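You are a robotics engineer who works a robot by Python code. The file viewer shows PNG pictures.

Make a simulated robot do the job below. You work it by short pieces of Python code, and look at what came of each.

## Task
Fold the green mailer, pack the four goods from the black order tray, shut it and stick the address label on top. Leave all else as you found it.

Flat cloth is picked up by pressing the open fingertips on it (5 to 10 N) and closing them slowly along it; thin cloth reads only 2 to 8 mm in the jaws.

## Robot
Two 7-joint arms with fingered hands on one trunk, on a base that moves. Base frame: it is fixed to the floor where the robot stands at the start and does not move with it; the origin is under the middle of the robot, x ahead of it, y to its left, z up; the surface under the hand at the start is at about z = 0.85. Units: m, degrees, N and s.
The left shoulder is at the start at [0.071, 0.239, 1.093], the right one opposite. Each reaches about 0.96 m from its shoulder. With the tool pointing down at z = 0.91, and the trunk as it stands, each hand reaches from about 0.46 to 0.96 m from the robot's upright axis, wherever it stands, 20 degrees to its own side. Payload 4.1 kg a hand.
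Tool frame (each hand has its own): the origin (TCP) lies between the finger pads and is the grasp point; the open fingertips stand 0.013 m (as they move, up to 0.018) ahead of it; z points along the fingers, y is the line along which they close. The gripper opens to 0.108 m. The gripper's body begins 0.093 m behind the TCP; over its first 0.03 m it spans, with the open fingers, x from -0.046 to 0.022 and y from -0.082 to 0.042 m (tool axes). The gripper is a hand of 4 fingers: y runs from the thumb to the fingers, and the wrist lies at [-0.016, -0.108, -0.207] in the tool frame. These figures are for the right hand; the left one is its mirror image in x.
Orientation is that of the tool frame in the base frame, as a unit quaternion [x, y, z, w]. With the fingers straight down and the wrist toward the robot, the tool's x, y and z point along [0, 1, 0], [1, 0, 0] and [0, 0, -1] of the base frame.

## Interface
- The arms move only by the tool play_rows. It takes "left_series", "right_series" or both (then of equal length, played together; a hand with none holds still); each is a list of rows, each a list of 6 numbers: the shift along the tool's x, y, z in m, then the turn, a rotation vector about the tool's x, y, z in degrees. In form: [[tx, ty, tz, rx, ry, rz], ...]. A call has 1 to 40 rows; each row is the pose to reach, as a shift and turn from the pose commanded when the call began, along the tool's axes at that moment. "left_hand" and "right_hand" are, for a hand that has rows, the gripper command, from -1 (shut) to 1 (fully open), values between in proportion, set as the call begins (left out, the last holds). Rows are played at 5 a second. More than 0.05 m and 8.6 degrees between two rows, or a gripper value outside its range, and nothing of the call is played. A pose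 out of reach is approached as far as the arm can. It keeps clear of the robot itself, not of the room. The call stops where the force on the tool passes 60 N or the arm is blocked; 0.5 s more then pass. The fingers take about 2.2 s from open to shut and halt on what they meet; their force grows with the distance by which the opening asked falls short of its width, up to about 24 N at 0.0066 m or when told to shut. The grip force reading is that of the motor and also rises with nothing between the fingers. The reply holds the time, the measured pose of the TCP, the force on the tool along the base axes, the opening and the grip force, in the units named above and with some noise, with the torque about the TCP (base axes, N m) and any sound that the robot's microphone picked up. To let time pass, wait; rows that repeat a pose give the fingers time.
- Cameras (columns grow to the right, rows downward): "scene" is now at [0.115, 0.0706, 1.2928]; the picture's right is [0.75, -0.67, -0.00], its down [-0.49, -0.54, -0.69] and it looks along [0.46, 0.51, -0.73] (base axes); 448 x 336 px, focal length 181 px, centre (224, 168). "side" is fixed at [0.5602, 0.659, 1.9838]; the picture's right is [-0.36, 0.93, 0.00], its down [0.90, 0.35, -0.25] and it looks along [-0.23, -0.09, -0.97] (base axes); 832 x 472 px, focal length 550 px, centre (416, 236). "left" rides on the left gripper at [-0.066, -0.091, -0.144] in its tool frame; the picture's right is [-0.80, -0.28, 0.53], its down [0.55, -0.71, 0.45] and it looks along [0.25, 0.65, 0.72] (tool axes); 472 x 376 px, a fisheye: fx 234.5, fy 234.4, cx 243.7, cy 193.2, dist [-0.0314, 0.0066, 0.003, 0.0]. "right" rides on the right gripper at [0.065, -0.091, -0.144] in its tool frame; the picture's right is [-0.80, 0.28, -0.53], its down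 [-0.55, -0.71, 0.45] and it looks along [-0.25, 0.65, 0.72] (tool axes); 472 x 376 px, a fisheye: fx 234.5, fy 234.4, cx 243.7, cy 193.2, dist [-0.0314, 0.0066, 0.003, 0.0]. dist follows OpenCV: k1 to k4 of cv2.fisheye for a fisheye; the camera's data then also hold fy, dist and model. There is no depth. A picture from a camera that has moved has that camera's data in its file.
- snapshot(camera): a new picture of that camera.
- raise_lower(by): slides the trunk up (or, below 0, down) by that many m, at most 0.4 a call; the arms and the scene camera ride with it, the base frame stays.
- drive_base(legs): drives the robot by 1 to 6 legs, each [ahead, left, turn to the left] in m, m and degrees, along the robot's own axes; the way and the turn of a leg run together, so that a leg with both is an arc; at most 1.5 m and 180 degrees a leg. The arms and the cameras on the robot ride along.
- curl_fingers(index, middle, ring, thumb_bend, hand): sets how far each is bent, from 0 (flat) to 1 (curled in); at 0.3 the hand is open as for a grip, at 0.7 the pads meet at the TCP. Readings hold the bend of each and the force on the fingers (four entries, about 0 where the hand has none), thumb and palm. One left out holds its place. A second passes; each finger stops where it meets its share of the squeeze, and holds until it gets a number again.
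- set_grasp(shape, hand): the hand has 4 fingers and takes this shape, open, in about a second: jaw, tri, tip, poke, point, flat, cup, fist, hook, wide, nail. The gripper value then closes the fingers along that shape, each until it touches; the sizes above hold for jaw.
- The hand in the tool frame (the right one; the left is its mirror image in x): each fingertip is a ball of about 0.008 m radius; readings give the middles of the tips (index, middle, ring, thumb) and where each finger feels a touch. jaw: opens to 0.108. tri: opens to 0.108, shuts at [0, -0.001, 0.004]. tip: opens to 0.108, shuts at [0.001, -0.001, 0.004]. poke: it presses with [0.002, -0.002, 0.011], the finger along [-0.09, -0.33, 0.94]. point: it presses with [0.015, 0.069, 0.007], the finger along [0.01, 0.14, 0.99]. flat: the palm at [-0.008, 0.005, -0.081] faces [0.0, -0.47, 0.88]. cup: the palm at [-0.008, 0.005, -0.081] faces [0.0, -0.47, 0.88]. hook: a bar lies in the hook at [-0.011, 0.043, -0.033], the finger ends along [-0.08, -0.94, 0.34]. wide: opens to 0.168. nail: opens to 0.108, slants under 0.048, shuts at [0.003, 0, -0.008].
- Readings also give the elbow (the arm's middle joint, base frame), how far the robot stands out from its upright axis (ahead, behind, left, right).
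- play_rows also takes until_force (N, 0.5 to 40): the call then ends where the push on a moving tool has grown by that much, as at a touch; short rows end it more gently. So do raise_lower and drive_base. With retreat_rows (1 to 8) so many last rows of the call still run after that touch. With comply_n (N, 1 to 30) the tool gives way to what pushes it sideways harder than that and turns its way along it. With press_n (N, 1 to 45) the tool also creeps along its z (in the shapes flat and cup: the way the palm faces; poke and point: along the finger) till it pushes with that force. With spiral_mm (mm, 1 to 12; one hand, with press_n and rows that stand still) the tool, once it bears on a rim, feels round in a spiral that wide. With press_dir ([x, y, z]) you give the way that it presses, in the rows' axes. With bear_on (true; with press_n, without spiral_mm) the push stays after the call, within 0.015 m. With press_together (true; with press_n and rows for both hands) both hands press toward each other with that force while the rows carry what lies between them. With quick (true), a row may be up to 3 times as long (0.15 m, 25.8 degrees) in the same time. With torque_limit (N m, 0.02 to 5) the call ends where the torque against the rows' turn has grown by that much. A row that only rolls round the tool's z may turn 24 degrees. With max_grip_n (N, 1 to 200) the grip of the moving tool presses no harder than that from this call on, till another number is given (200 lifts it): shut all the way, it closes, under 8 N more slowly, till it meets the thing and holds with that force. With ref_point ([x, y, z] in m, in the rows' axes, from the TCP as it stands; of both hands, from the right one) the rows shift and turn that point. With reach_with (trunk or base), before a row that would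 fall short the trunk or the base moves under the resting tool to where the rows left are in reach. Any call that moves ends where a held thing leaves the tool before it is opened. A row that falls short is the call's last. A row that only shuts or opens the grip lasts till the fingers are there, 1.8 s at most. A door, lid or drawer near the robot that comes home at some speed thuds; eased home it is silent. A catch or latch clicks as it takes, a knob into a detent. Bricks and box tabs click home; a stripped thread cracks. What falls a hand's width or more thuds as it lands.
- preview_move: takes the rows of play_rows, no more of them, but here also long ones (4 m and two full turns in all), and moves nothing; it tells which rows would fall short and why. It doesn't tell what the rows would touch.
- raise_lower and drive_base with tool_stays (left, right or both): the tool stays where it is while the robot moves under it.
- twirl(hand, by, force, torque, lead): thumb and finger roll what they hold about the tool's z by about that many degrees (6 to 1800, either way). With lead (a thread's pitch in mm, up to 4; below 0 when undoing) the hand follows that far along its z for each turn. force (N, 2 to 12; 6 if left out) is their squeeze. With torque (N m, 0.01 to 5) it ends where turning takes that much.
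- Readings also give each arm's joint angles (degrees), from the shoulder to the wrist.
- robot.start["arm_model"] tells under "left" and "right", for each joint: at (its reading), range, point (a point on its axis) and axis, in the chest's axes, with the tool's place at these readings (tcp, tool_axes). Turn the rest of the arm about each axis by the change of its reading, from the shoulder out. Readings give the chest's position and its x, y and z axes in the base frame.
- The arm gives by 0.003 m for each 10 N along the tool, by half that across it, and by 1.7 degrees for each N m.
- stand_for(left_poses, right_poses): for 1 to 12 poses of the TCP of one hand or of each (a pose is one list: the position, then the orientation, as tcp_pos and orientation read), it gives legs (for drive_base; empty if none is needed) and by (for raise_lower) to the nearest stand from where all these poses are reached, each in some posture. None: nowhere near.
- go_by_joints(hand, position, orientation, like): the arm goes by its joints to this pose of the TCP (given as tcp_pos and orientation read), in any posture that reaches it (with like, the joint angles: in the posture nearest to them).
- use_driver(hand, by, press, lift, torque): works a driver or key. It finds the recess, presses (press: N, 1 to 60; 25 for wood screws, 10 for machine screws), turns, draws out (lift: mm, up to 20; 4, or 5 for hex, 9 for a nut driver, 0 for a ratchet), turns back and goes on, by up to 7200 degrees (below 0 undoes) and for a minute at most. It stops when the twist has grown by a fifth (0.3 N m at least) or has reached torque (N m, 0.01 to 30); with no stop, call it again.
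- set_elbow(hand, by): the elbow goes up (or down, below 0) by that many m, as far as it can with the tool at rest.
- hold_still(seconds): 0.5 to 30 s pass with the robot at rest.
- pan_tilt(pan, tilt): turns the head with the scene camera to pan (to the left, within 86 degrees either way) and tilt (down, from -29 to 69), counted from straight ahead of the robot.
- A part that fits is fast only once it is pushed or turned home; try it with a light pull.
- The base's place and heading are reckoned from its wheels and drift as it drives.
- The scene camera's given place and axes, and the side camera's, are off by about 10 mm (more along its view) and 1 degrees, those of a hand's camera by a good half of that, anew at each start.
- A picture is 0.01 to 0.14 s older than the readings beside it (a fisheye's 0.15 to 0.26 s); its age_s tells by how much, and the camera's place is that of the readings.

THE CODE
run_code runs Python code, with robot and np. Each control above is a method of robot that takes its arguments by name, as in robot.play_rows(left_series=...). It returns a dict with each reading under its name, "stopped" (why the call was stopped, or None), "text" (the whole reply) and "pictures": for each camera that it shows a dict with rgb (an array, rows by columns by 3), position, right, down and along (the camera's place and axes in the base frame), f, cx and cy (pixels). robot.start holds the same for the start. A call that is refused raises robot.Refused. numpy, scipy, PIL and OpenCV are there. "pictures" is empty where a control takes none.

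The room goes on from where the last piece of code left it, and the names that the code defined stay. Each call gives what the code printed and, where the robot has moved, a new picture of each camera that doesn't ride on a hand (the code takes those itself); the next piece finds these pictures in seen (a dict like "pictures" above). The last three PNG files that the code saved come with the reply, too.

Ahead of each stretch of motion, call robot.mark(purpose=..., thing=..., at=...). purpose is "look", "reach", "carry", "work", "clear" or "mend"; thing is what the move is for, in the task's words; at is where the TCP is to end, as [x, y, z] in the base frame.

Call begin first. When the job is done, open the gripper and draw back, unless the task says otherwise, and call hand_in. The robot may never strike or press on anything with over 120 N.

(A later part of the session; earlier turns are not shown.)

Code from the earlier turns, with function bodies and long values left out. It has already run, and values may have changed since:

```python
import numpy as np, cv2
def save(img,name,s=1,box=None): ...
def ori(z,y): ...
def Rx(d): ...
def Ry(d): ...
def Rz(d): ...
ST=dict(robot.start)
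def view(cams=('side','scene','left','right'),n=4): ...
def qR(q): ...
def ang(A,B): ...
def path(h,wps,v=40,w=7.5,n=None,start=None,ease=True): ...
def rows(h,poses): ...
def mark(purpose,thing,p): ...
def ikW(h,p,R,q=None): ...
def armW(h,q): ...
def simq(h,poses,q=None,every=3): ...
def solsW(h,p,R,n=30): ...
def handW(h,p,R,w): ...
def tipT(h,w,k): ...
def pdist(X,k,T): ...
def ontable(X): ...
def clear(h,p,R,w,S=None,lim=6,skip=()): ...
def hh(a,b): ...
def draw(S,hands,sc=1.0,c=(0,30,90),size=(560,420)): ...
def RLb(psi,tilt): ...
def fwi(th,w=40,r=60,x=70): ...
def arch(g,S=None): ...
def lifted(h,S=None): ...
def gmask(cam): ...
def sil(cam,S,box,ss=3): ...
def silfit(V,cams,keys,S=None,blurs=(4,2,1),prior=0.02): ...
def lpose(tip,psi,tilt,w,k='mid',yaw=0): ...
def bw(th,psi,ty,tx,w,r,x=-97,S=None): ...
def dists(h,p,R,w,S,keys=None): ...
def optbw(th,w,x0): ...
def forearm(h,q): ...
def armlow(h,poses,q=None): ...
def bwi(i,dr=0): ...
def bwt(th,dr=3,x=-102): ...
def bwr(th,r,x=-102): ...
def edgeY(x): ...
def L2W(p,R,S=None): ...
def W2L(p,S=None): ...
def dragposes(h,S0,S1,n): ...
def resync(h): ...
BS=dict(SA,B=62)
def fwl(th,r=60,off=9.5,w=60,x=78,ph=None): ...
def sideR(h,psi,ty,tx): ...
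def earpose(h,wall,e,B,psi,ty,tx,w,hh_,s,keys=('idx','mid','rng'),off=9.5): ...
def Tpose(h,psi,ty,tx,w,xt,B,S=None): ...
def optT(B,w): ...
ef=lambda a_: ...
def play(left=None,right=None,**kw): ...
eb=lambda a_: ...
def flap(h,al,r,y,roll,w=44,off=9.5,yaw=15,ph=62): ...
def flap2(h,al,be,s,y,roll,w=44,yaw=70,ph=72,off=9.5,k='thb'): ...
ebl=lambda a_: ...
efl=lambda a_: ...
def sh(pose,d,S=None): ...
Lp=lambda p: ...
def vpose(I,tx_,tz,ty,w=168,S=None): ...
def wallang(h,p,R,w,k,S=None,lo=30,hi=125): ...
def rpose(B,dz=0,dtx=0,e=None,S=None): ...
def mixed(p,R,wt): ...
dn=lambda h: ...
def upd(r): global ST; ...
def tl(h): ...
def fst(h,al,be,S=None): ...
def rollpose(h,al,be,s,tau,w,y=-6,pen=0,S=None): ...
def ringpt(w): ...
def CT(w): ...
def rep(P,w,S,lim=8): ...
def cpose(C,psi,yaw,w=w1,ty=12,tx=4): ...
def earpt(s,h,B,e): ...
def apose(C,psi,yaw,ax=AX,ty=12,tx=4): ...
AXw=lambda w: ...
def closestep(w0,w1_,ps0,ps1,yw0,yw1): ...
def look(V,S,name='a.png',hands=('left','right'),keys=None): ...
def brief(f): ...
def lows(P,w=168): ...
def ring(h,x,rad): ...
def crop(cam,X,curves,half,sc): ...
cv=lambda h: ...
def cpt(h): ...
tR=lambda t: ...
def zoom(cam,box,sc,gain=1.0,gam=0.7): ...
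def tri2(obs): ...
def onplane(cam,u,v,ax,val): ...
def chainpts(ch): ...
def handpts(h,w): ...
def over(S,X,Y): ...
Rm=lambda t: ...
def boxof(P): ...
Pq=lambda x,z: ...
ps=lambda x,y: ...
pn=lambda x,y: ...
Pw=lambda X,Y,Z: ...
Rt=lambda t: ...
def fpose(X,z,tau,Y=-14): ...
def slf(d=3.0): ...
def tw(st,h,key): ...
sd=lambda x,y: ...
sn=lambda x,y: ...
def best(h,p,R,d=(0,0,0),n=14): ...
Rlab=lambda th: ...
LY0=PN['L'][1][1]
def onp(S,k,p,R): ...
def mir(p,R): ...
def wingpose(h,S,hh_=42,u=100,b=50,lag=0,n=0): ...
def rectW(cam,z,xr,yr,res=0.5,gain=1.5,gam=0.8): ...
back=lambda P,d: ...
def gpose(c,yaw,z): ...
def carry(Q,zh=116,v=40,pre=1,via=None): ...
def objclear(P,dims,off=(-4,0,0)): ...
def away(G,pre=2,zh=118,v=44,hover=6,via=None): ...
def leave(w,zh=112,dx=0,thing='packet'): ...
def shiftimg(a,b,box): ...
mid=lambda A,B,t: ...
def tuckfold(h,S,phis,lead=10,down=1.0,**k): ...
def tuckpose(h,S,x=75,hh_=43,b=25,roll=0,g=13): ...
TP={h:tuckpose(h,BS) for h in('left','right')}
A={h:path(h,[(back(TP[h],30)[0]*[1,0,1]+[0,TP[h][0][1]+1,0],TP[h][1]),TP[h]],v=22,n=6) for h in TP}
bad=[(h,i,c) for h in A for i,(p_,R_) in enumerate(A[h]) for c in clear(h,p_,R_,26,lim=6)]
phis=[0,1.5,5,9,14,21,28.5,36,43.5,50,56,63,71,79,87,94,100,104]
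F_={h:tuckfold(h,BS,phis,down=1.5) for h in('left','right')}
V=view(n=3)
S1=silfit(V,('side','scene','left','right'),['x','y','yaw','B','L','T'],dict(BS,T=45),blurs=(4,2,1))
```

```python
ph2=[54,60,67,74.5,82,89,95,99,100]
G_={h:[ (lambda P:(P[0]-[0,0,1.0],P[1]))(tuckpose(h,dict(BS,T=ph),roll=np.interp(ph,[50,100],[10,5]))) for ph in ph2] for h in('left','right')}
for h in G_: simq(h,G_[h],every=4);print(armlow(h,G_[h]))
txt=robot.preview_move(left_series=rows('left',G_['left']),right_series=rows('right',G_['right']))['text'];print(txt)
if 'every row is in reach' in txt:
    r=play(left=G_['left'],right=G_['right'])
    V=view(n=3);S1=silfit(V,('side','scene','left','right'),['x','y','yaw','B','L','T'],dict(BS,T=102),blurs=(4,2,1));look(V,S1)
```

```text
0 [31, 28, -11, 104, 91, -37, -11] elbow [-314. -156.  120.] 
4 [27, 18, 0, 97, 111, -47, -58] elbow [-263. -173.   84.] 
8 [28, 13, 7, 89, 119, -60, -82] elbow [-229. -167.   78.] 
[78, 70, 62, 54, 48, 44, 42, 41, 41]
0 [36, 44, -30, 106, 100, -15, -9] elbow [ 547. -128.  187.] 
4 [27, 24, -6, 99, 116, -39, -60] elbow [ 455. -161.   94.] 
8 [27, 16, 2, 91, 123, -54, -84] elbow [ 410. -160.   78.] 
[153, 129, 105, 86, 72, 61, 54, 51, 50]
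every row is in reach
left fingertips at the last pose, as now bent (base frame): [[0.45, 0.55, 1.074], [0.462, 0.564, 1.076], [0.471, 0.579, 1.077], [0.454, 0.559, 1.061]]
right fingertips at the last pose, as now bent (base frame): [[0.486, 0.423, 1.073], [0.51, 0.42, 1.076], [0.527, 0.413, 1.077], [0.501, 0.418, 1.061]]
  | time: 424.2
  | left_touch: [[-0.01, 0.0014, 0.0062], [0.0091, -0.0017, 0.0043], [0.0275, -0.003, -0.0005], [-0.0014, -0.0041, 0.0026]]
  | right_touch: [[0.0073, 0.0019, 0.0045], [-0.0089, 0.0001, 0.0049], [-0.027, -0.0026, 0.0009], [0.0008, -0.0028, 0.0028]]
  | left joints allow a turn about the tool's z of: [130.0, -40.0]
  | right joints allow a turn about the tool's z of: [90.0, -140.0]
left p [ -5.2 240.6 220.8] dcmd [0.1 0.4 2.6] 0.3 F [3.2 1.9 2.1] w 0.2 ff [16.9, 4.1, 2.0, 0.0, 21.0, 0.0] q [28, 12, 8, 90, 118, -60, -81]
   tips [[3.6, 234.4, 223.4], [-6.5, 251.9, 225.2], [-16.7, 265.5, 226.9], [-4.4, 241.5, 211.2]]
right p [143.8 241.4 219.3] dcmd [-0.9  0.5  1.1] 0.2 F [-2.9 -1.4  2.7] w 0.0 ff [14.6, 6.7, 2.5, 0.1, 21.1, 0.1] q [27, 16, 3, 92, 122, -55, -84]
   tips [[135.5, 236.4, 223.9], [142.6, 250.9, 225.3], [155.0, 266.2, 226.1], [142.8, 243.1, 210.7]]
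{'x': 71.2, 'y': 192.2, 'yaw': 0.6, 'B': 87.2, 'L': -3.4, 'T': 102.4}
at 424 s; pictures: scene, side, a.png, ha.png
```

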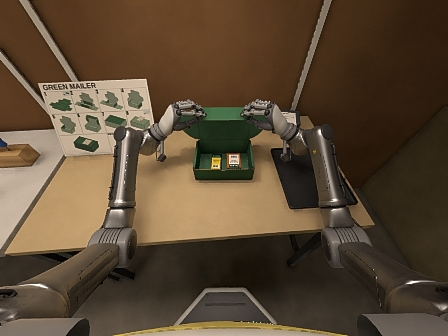

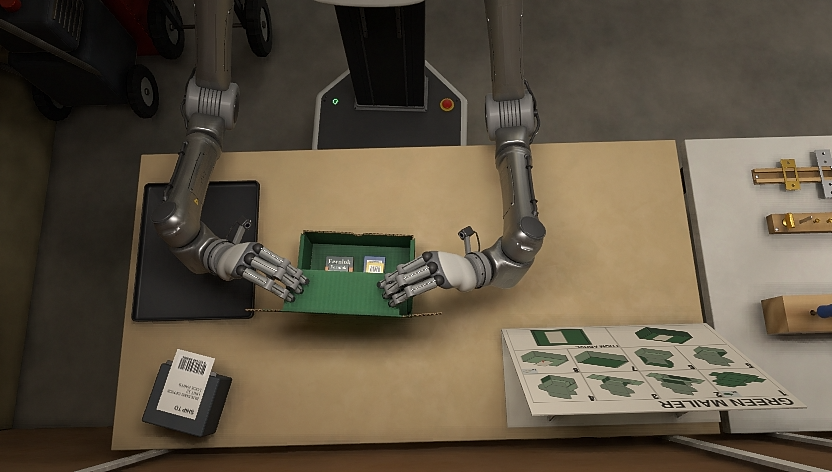

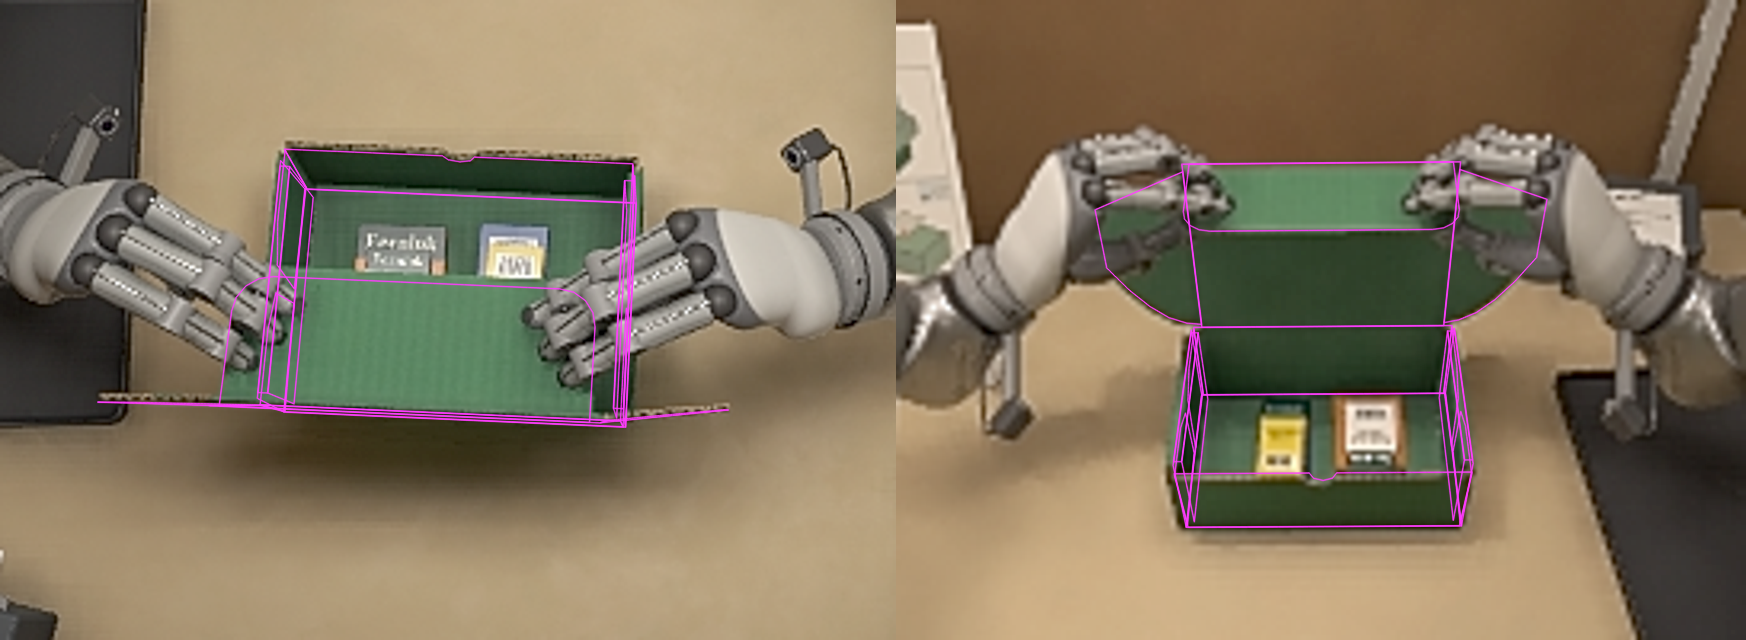

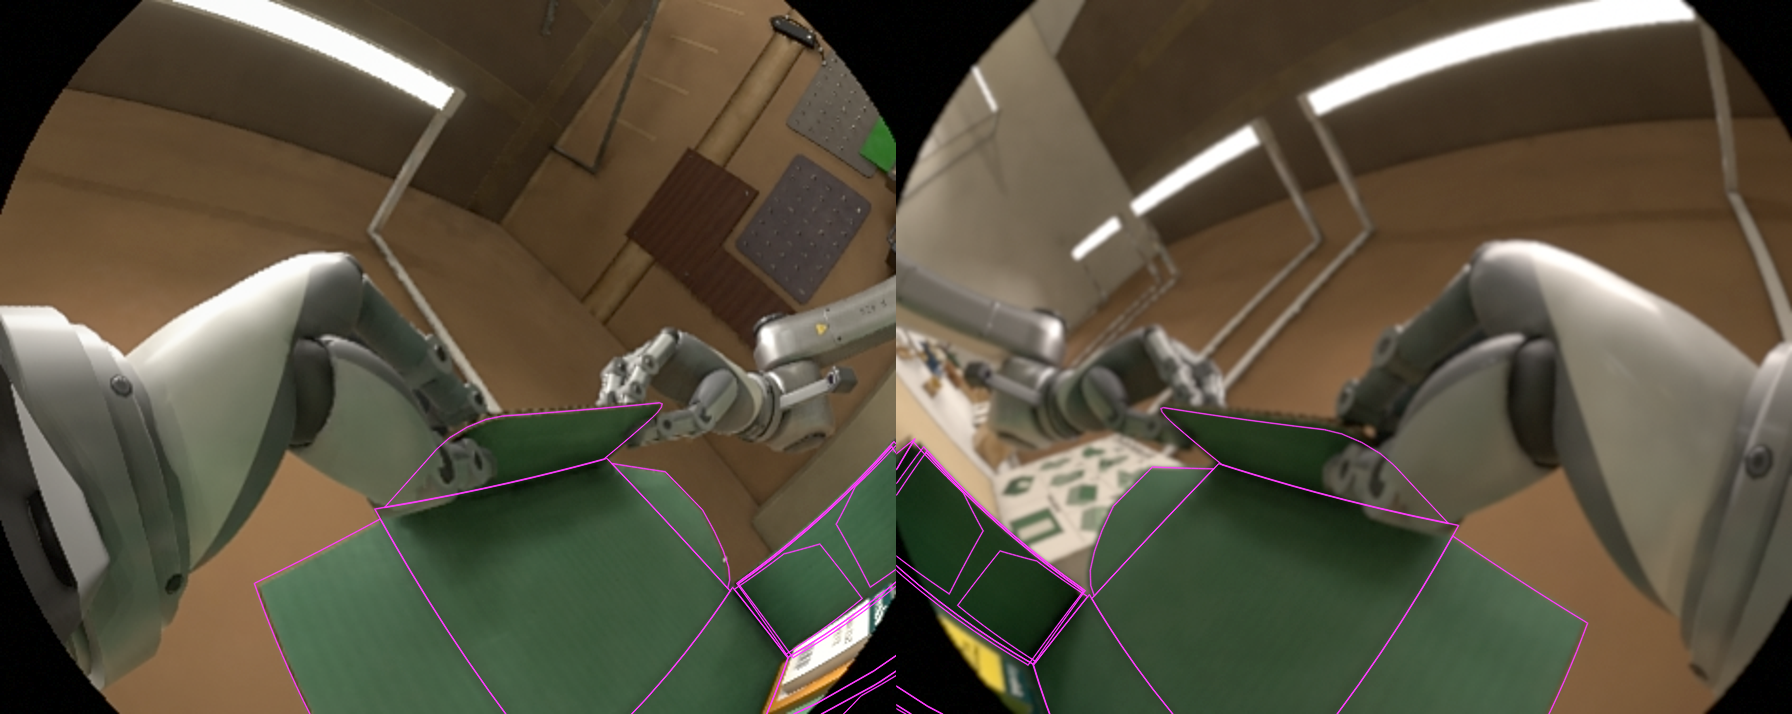

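```python
BS.update(x=70.6,y=191.5,yaw=0.5,B=87,L=-3.2,T=50)
def wingpose(h,S,hh_=41,u=102,b=56,lead=0,g=0,n=0):
    b=np.radians(b);p,R=np.array([102+hh_,LY0+u,n]),Ry(-lead)@ori([-np.cos(b),-np.sin(b),0],[0,0,-1])@Rx(g)
    if h=='left': p,R=mir(p,R)
    return onp(S,'w'+h[0],p,R)
# sign check of lead
print(ang(wingpose('right',dict(BS,wr=0),lead=10)[1],wingpose('right',dict(BS,wr=10))[1]))
def wst(a,e=None,S=None):
    S=dict(S or BS);S['wr']=a if a>0 else S['wr'];S['wl']=max(a,S['wl']) if a<30 else a
    if e is not None:
        tot=180-e;S['B']=min(90.5,tot-BS['L']);S['L']=tot-S['B']
    return S
def wp_(h,a,e=None,**k): return wingpose(h,wst(a,e),lead=np.interp(a,[0,8,40,93],[0,4,3,-2]),g=np.interp(a,[0,25,93],[0,0,22]),**k)
seq=[(0,None),(15,None),(30,None),(45,None),(60,None),(75,None),(93,None),(93,85),(93,72),(93,60),(93,48),(93,44)]
q={h:solsW(h,*wp_(h,0),20) for h in('left','right')}
q={h:[x for x in q[h] if x[5]<0][0] for h in q}
for a,e in seq:
    S=wst(a,e);P={h:wp_(h,a,e) for h in q}
    for h in q: q[h],err=ikW(h,*P[h],q[h])
    print(a,e,'hh',hh((*P['left'],4),(*P['right'],4)),clear('right',*P['right'],4,S,lim=9,skip=('wr',)),'wr',(P['right'][0]+P['right'][1]@[-16,-108,-207]).round(),q['right'].round().astype(int).tolist(),q['left'].round().astype(int).tolist(),round(err*1000,1),armW('right',q['right'])[3].round())
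save(np.vstack([draw(wst(a,e),[(h,*wp_(h,a,e),4) for h in('left','right')],0.75,(70,130,200),(640,380)) for a,e in((0,None),(93,None),(93,46))]),'d.png')
```

```text
3.812603271105051e-15
0 None hh idxT-idxT 252 [] wr [344. 196. 353.] [48, 42, -32, 100, 59, -69, 62] [46, 41, -32, 103, 50, -73, 71] 0.0 [519. -73. 231.]
15 None hh cam20-cam20 233 [] wr [300. 147. 358.] [46, 41, -35, 109, 39, -79, 87] [46, 39, -34, 107, 40, -79, 84] 0.0 [512. -79. 214.]
30 None hh cam20-cam20 181 [] wr [262. 124. 363.] [47, 37, -38, 112, 30, -90, 102] [46, 36, -36, 111, 30, -89, 99] 0.0 [493. -72. 206.]
45 None hh cam20-cam20 149 [] wr [232. 116. 370.] [48, 33, -39, 112, 27, -101, 113] [47, 33, -37, 111, 27, -100, 110] 0.0 [467. -62. 200.]
60 None hh cam20-cam20 124 [] wr [204. 114. 376.] [49, 29, -39, 111, 24, -110, 123] [48, 28, -37, 110, 24, -109, 120] 0.0 [439. -53. 195.]
75 None hh cam20-cam20 106 [] wr [177. 114. 380.] [55, 33, -47, 111, 33, -112, 143] [53, 31, -44, 110, 30, -113, 138] 0.2 [448. -33. 235.]
93 None hh wrist0-wrist0 54 [] wr [146. 118. 382.] [64, 36, -58, 110, 44, -112, 167] [63, 36, -57, 110, 43, -111, 164] 0.0 [449. -11. 289.]
93 85 hh wrist0-wrist0 54 [] wr [147.  58. 347.] [57, 36, -60, 119, 27, -113, 170] [58, 37, -61, 119, 28, -111, 170] 1.0 [459. -33. 244.]
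93 72 hh wrist0-wrist0 54 [] wr [147.   2. 293.] [48, 33, -63, 122, 4, -112, 170] [48, 35, -63, 122, 5, -109, 170] 0.0 [461. -67. 189.]
93 60 hh wrist0-wrist0 54 [] wr [147. -36. 234.] [39, 31, -66, 120, -17, -106, 170] [39, 33, -66, 120, -17, -103, 170] 0.0 [ 462. -108.  141.]
93 48 hh wrist0-wrist0 54 [] wr [148. -62. 168.] [28, 27, -63, 113, -40, -94, 170] [27, 28, -63, 113, -39, -91, 170] 0.0 [ 453. -171.   86.]
93 44 hh wrist0-wrist0 54 ['eFr:rngT 7', 'or:rngT 5', 'sr:rngT 4', 'ir:rngT 5'] wr [148. -68. 145.] [23, 25, -60, 110, -48, -87, 170] [22, 25, -59, 110, -47, -85, 170] 0.1 [ 442. -201.   65.]
at 424 s; pictures: d.png
```

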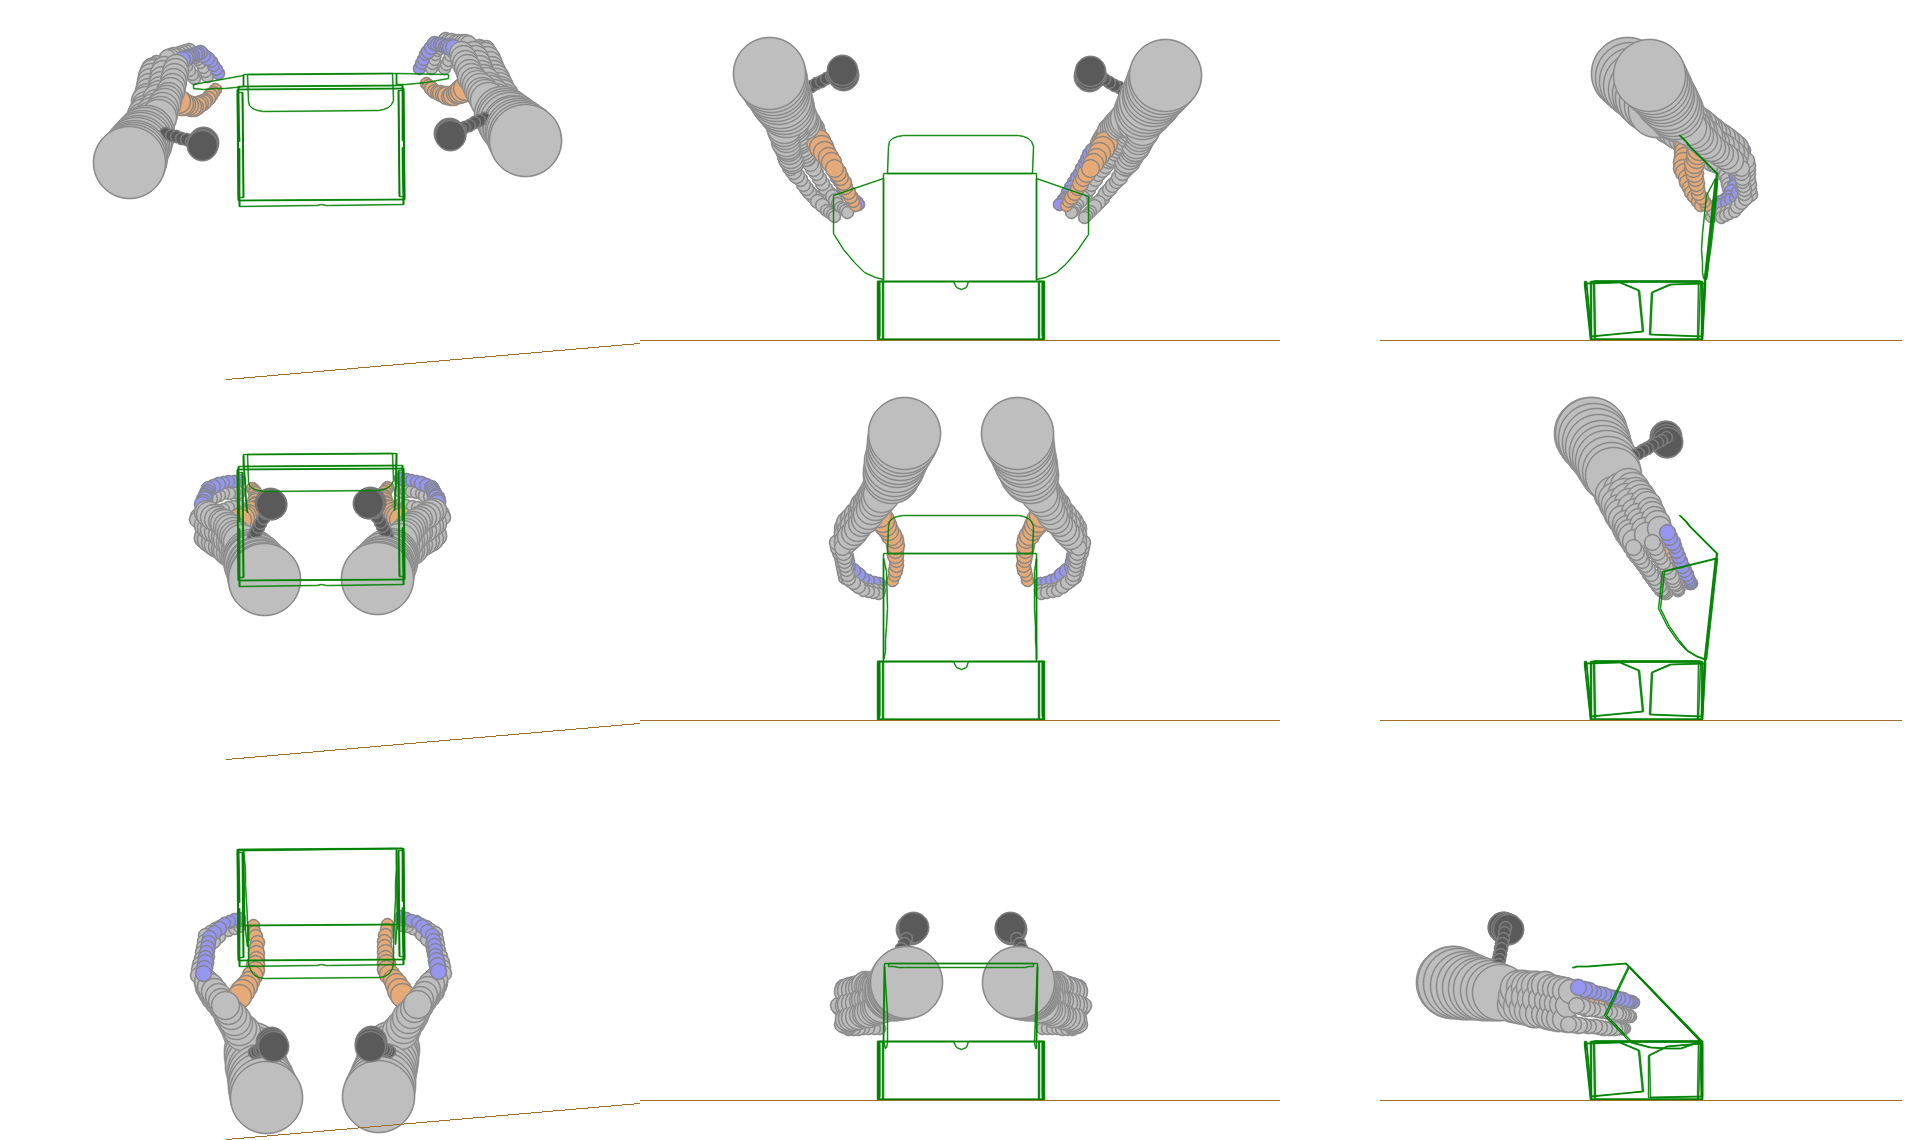

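```python
def run(b,gmax,dz=0,u=102,hh_=41,verbose=True):
    f=lambda h,a,e:wingpose(h,wst(a,e),lead=np.interp(a,[0,8,40,93],[0,4,3,-2]),g=np.interp(a,[0,25,93],[0,0,gmax]),b=b,u=u,hh_=hh_)
    D=np.array([0,0,dz]);q=[46,41,-32,100,59,-69,62];out=[]
    for a,e in seq[:-1]:
        P=f('right',a,e);q,err=ikW('right',P[0]-D,P[1],q)
        if (a,e) in((0,None),(60,None),(93,None),(93,72),(93,48)):
            A=armW('right',q)+D
            out.append('   %s %s q%s err%.0f el%s j5,6,7 X %s low%s %s'%(a,e,q.round().astype(int).tolist(),err*1000,A[3].round().astype(int).tolist(),(A[4:,0]-70).round().astype(int).tolist(),int(A[5:,2].min()),clear('right',*P,4,wst(a,e),lim=7,skip=('wr',))))
    print(b,gmax,dz);print('\n'.join(out))
for b,gm,dz in((45,22,0),(38,24,0),(56,22,150),(45,22,150),(45,28,0)): run(b,gm,dz)
```

```text
45 22 0
   0 None q[43, 41, -27, 99, 63, -63, 61] err0 el[523, -92, 207] j5,6,7 X [400, 303, 271] low290 []
   60 None q[42, 27, -36, 115, 13, -102, 122] err0 el[438, -85, 152] j5,6,7 X [286, 149, 152] low309 []
   93 None q[40, -1, -22, 103, -20, -113, 117] err0 el[264, -111, 108] j5,6,7 X [133, 76, 90] low313 []
   93 72 q[21, 4, -35, 114, -38, -90, 131] err0 el[314, -212, 39] j5,6,7 X [170, 76, 91] low229 []
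   93 48 q[9, 11, -42, 104, -66, -65, 164] err0 el[368, -290, 16] j5,6,7 X [221, 77, 91] low120 []
38 24 0
   0 None q[40, 40, -24, 99, 66, -59, 60] err0 el[523, -103, 192] j5,6,7 X [406, 318, 283] low274 []
   60 None q[36, 24, -33, 116, 6, -95, 120] err0 el[432, -111, 123] j5,6,7 X [284, 161, 162] low294 []
   93 None q[40, 14, -36, 110, -7, -110, 137] err0 el[357, -96, 118] j5,6,7 X [206, 84, 96] low297 []
   93 72 q[26, 20, -49, 115, -34, -91, 152] err0 el[409, -176, 68] j5,6,7 X [246, 84, 97] low209 []
   93 48 q[-3, -7, -22, 99, -90, -35, 170] err1 el[267, -364, 9] j5,6,7 X [153, 85, 98] low96 []
56 22 150
   0 None q[39, 36, -36, 90, 51, -56, 54] err0 el[498, -108, 314] j5,6,7 X [374, 275, 249] low312 []
   60 None q[33, 18, -35, 100, 4, -94, 112] err0 el[395, -132, 244] j5,6,7 X [252, 134, 141] low331 []
   93 None q[34, 7, -33, 93, -4, -106, 132] err0 el[325, -129, 238] j5,6,7 X [183, 76, 90] low335 []
   93 72 q[19, 12, -44, 102, -28, -86, 147] err0 el[371, -223, 187] j5,6,7 X [219, 77, 91] low260 []
   93 48 q[1, 3, -34, 88, -73, -51, 170] err0 el[322, -345, 156] j5,6,7 X [194, 77, 92] low154 []
45 22 150
   0 None q[35, 36, -32, 89, 60, -50, 50] err0 el[502, -124, 301] j5,6,7 X [386, 303, 271] low290 []
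   60 None q[25, 14, -30, 102, -6, -83, 110] err0 el[379, -179, 210] j5,6,7 X [243, 149, 152] low309 []
   93 None q[27, 2, -30, 95, -20, -95, 129] err0 el[302, -175, 208] j5,6,7 X [165, 76, 90] low313 []
   93 72 q[11, 7, -40, 97, -45, -71, 150] err0 el[345, -273, 168] j5,6,7 X [202, 76, 91] low229 []
   93 48 q[-10, -9, -18, 84, -91, -31, 170] err91 el[256, -410, 162] j5,6,7 X [152, 95, 109] low106 []
45 28 0
   0 None q[43, 41, -27, 99, 63, -63, 61] err0 el[523, -92, 207] j5,6,7 X [400, 303, 271] low290 []
   60 None q[41, 28, -34, 115, 16, -100, 121] err0 el[444, -87, 153] j5,6,7 X [293, 161, 161] low310 []
   93 None q[44, 19, -37, 112, 9, -113, 142] err0 el[387, -73, 147] j5,6,7 X [234, 100, 109] low313 []
   93 72 q[31, 25, -51, 120, -20, -95, 153] err0 el[438, -148, 95] j5,6,7 X [271, 101, 110] low229 []
   93 48 q[14, 22, -50, 107, -59, -68, 170] err0 el[433, -254, 40] j5,6,7 X [278, 101, 110] low120 []
at 424 s; pictures: none, as the robot has not moved
```

```python
def wpz(h,a,e=None,b=54,gmax=24,piv=0,u=102,hh_=41):
    P=wingpose(h,wst(a,e),lead=np.interp(a,[0,8,40,93],[0,4,3,-2]),g=np.interp(a,[0,25,93],[0,0,gmax]),b=b,u=u,hh_=hh_)
    if e is not None and piv: P=(P[0],Rz(BS['yaw'])@Rx(-piv*(96-e)/48)@Rz(-BS['yaw'])@P[1])
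    return P
def trans(h,b):
    s=1 if h=='right' else -1
    W0=wpz(h,0,b=b)
    T1=tuckpose(h,dict(BS,T=84),roll=0);T2=tuckpose(h,dict(BS,T=66),x=92,roll=-2);T3=tuckpose(h,dict(BS,T=48),x=128,hh_=40,roll=-4)
    T4=back(W0,62);T4=(T4[0],mid(T3[1],W0[1],.85))
    return [T1,T2,T3,T4,back(W0,34),W0]
for b,gm,piv in((54,24,0),(48,24,0),(54,24,15),(48,28,15)):
    L={h:trans(h,b)+[wpz(h,a,e,b=b,gmax=gm,piv=piv) for a,e in((15,None),(30,None),(45,None),(60,None),(75,None),(93,None),(93,85),(93,72),(93,60),(93,54),(93,48))] for h in('left','right')}
    print(b,gm,piv);print(robot.preview_move(left_series=rows('left',L['left']),right_series=rows('right',L['right']))['text'][:700])
```

```text
54 24 0
every row is in reach
left fingertips at the last pose, as now bent (base frame): [[0.381, 0.564, 0.985], [0.375, 0.562, 0.966], [0.368, 0.559, 0.95], [0.376, 0.55, 0.979]]
right fingertips at the last pose, as now bent (base frame): [[0.446, 0.368, 0.985], [0.442, 0.368, 0.969], [0.434, 0.365, 0.951], [0.435, 0.377, 0.98]]
48 24 0
every row is in reach
left fingertips at the last pose, as now bent (base frame): [[0.38, 0.564, 0.986], [0.376, 0.562, 0.966], [0.37, 0.56, 0.95], [0.376, 0.55, 0.979]]
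right fingertips at the last pose, as now bent (base frame): [[0.445, 0.368, 0.986], [0.443, 0.368, 0.969], [0.437, 0.366, 0.951], [0.434, 0.377, 0.98]]
54 24 15
every row is in reach
left fingertips at the last pose, as now bent (base frame): [[0.383, 0.565, 0.982], [0.372, 0.561, 0.966], [0.361, 0.557, 0.953], [0.377, 0.55, 0.979]]
right fingertips at the last pose, as now bent (base frame): [[0.447, 0.368, 0.983], [0.439, 0.367, 0.968], [0.427, 0.363, 0.953], [0.435, 0.377, 0.98]]
48 28 15
every row is in reach
left fingertips at the last pose, as now bent (base frame): [[0.382, 0.564, 0.983], [0.374, 0.561, 0.966], [0.364, 0.558, 0.951], [0.376, 0.55, 0.979]]
right fingertips at the last pose, as now bent (base frame): [[0.447, 0.369, 0.984], [0.44, 0.368, 0.968], [0.43, 0.364, 0.952], [0.434, 0.377, 0.98]]
at 424 s; pictures: scene, side
```

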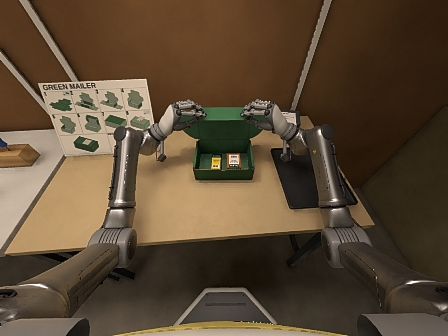

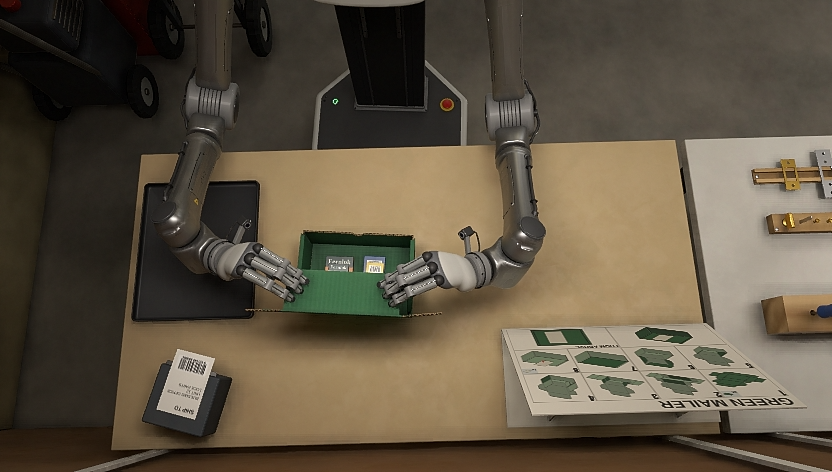

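```python
TRN={h:trans(h,52)[:5] for h in('left','right')}
n=max(len(path(h,TRN[h],v=26,w=8.2)) for h in TRN)
A={h:path(h,TRN[h],v=26,w=8.2,n=n) for h in TRN}
for i in range(n):
    o=[]
    for Tt in(42,58):
        o+=['%d:'%Tt+c for h in A for c in clear(h,*A[h][i],38,dict(BS,T=Tt),lim=7)]
    print(i,A['right'][i][0].round(),round(ang(A['right'][i][1],TRN['right'][-1][1])),o)
simq('right',A['right'],every=3)
```

```text
0 [144. 242. 221.] 96 ['42:T:rngT -7', '42:T:rngT -8', '58:T:midT -8', '58:T:midT -8']
1 [145. 242. 226.] 89 ['42:T:mid1 -9', '42:T:mid1 -9', '58:T:idx2 -8', '58:T:idx1 -9']
2 [145. 243. 230.] 82 ['42:T:midT -7', '42:T:mid2 -7', '58:T:idxT -8', '58:T:idxT -8']
3 [147. 245. 235.] 75 ['42:T:idx1 -10', '42:T:idx1 -10', '58:T:idxT -1', '58:T:idxT -2']
4 [153. 247. 240.] 68 ['42:T:idxT -8', '42:T:idxT -7', '58:T:idxT 5', '58:T:idxT 4']
5 [162. 249. 244.] 62 ['42:T:idxT -3', '42:T:idxT -4']
6 [174. 252. 248.] 55 ['42:T:idxT 4', '42:T:idxT 2']
7 [189. 256. 251.] 49 []
8 [202. 261. 252.] 43 []
9 [215. 268. 250.] 35 []
10 [229. 275. 247.] 28 []
11 [241. 282. 241.] 20 []
12 [249. 287. 235.] 13 []
13 [250. 289. 225.] 5 []
14 [238. 287. 211.] 1 []
15 [234. 286. 206.] 0 []
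0 [27, 17, 1, 93, 121, -51, -78] elbow [ 415. -161.   79.] 
3 [28, 30, -12, 102, 110, -31, -42] elbow [ 484. -155.  112.] 
6 [36, 47, -27, 106, 99, -20, 0] elbow [ 562. -136.  195.] 
9 [45, 59, -40, 105, 87, -22, 36] elbow [ 601. -123.  278.] 
12 [54, 61, -47, 102, 78, -40, 57] elbow [ 598. -102.  324.] 
15 [59, 58, -52, 101, 73, -50, 68] elbow [577. -78. 331.]
at 424 s; pictures: none, as the robot has not moved
```

```python
mark('reach','lid wings (after letting the tuck spring back)',wpz('right',0,b=52)[0])
r=play(left=A['left']+[A['left'][-1]],right=A['right']+[A['right'][-1]],lg=38,rg=38)
V=view(n=4);S1=silfit(V,('side','scene','left','right'),['x','y','yaw','B','L','T','wl','wr'],dict(BS,T=52),blurs=(4,2,1));look(V,S1)
```

```text
| time: 428.1
  | left joints allow a turn about the tool's z of: [130.0, -140.0]
  | right joints allow a turn about the tool's z of: [130.0, -110.0]
left p [-92.6 274.9 206.6] dcmd [ 0.9  1.4 -0.7] 0.3 F [ 0.3 -0.5 -0.3] w 37.7 ff [0.1, 0.0, 0.1, 0.1, 0.1, 0.1] q [46, 44, -29, 105, 55, -71, 71]
   tips [[-86.6, 302.8, 206.7], [-101.4, 300.3, 194.3], [-118.9, 297.4, 186.5], [-88.6, 248.4, 206.6]]
right p [234.8 285.6 207.3] dcmd [ 1.1 -0.4  1. ] 0.1 F [ 0.1 -0.8  0.3] w 38.8 ff [0.0, 0.1, 0.0, 0.1, 0.0, 0.0] q [62, 61, -57, 102, 74, -46, 70]
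   tips [[224.1, 313.8, 207.0], [239.1, 311.6, 195.9], [255.6, 311.7, 186.2], [235.3, 257.5, 206.8]]
{'x': 70.3, 'y': 195.0, 'yaw': 0.7, 'B': 90.6, 'L': -6.9, 'T': 51.2, 'wl': 9.2, 'wr': -2.0}
at 428 s; pictures: scene, side, a.png, ha.png
```

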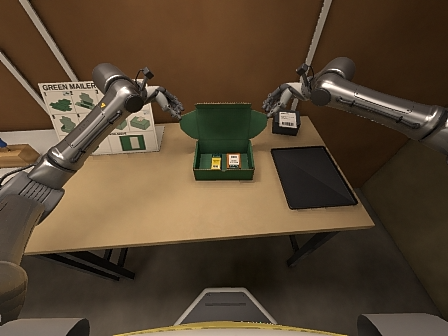

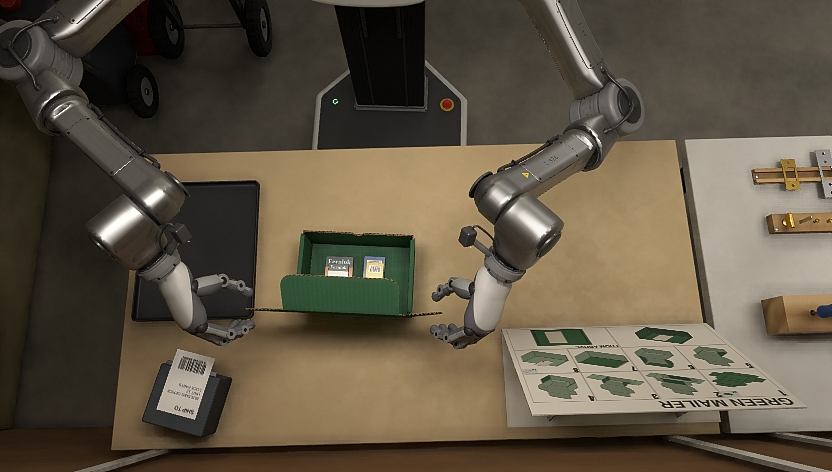

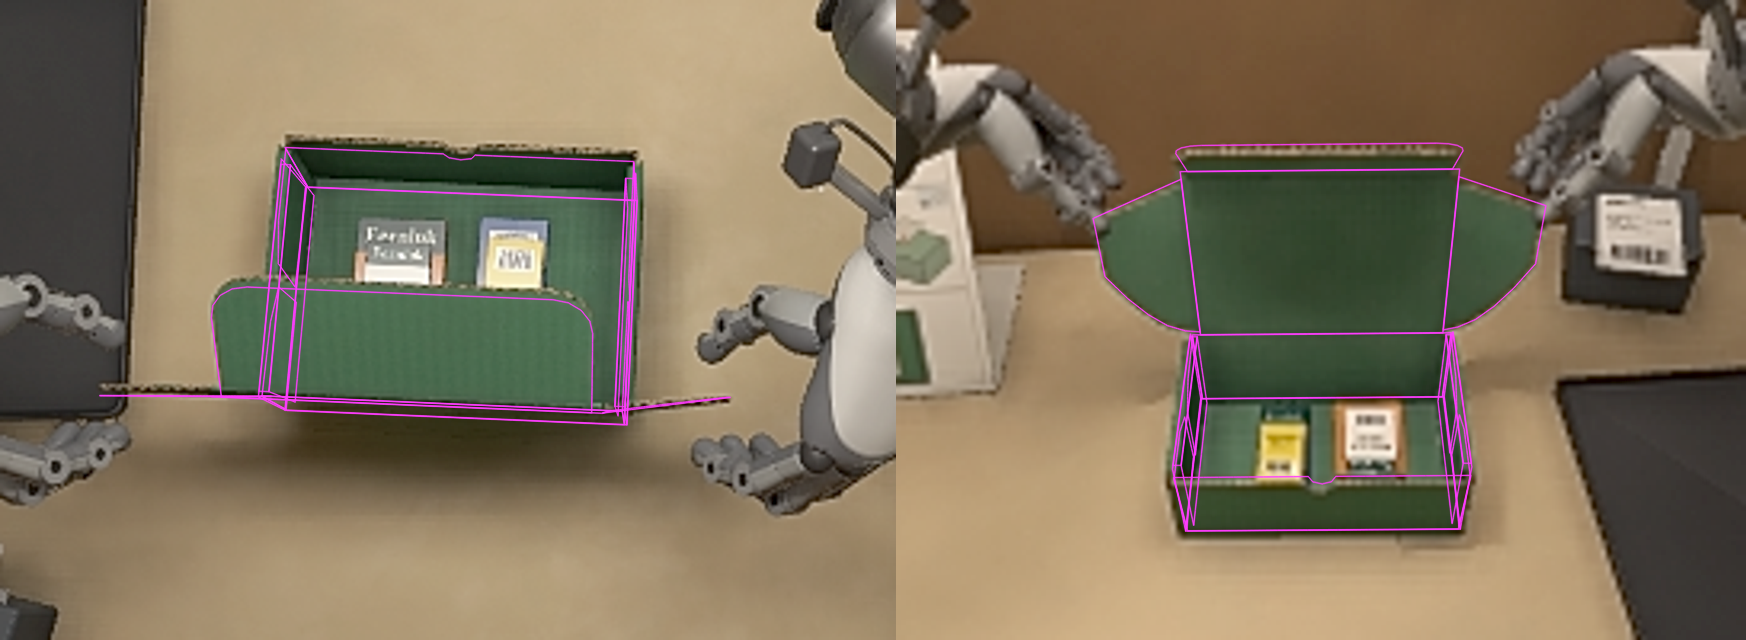

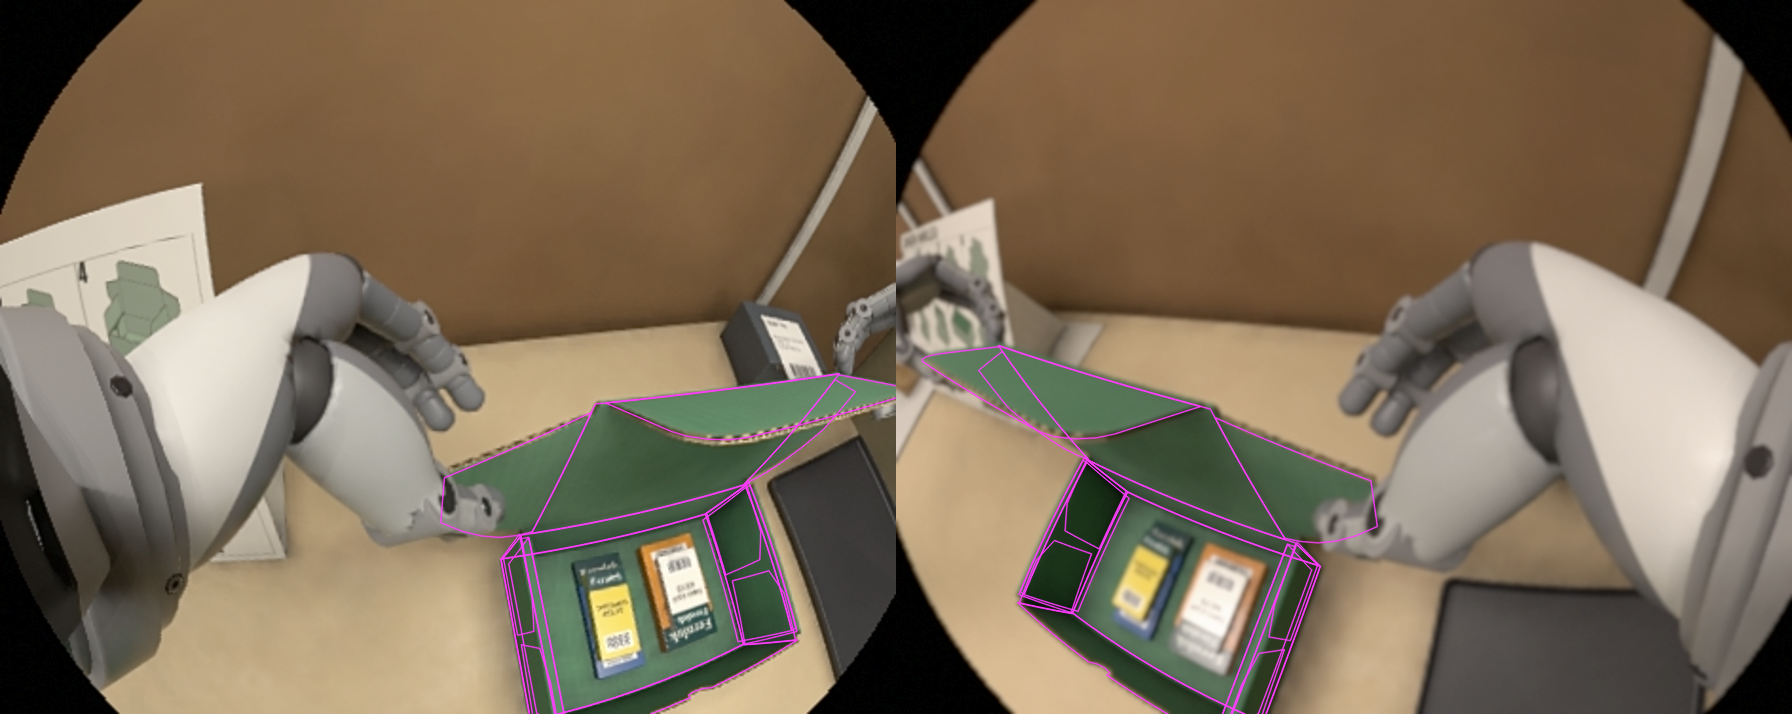

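```python
for S in(BS,S1): print([wingpose(h,S,b=52)[0].round(1).tolist() for h in('left','right')])
BS.update(x=70.2,y=191.0,yaw=0.1,B=87.3,L=-3.3,T=51,wl=8,wr=-1)
WP={h:wpz(h,0,b=52) for h in('left','right')};print([WP[h][0].round(1).tolist() for h in WP])
A={h:path(h,[WP[h]],v=16,n=4) for h in WP}
r=play(left=A['left'],right=A['right'],lg=22,rg=22,quiet=True)
r=play(left=[WP['left']]*5,right=[WP['right']]*5,lg=0,rg=0)
for h in WP: print(h,tw(ST,h,'touch'))
V=view(n=3);look(V,BS)
```

```text
[[-72.7, 273.7, 180.4], [212.8, 282.5, 179.7]]
[[-73.1, 271.1, 180.6], [212.2, 282.5, 179.7]]
[[-72.5, 273.4, 180.4], [213.0, 280.3, 179.7]]
  | time: 431.2
  | left_touch: [[-0.006, 0.0005, 0.0046], [0.0088, -0.0011, 0.0038], [0.0256, -0.0016, 0.0012], [-0.0013, -0.003, 0.0028]]
  | right_touch: [[0.0121, 0.0011, 0.0039], [-0.0095, 0.0002, 0.0043], [-0.027, -0.001, -0.0012], [0.001, -0.0024, 0.0027]]
  | left joints allow a turn about the tool's z of: [130.0, -140.0]
  | right joints allow a turn about the tool's z of: [130.0, -110.0]
left p [-71.4 273.3 180.6] dcmd [ 1.1 -0.1  0.2] 0.4 F [ 0.7 -0.4  0.4] w 0.0 ff [12.6, 5.4, 3.7, 0.0, 22.1, 0.1] q [44, 41, -31, 105, 51, -69, 72]
   tips [[-65.1, 279.3, 180.7], [-78.7, 277.4, 171.6], [-92.7, 272.8, 163.7], [-68.2, 266.3, 179.8]]
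right p [212.2 280.4 178.9] dcmd [-0.8  0.1 -0.8] 0.2 F [ 0.4  1.2 -0.3] w 0.0 ff [17.0, 6.9, 2.8, 0.0, 26.1, 0.0] q [60, 58, -59, 103, 67, -45, 75]
   tips [[199.6, 285.6, 182.7], [216.8, 285.2, 169.8], [233.6, 284.4, 162.8], [209.8, 271.8, 178.4]]
left [[-64.0, 274.9, 180.6], [-75.8, 270.8, 172.4], [-90.4, 267.4, 164.3], [-68.3, 270.6, 179.5]]
right [[200.3, 281.7, 183.2], [217.1, 279.7, 169.7], [234.3, 278.2, 163.4], [209.8, 277.8, 177.6]]
at 432 s; pictures: scene, side, a.png, ha.png
```

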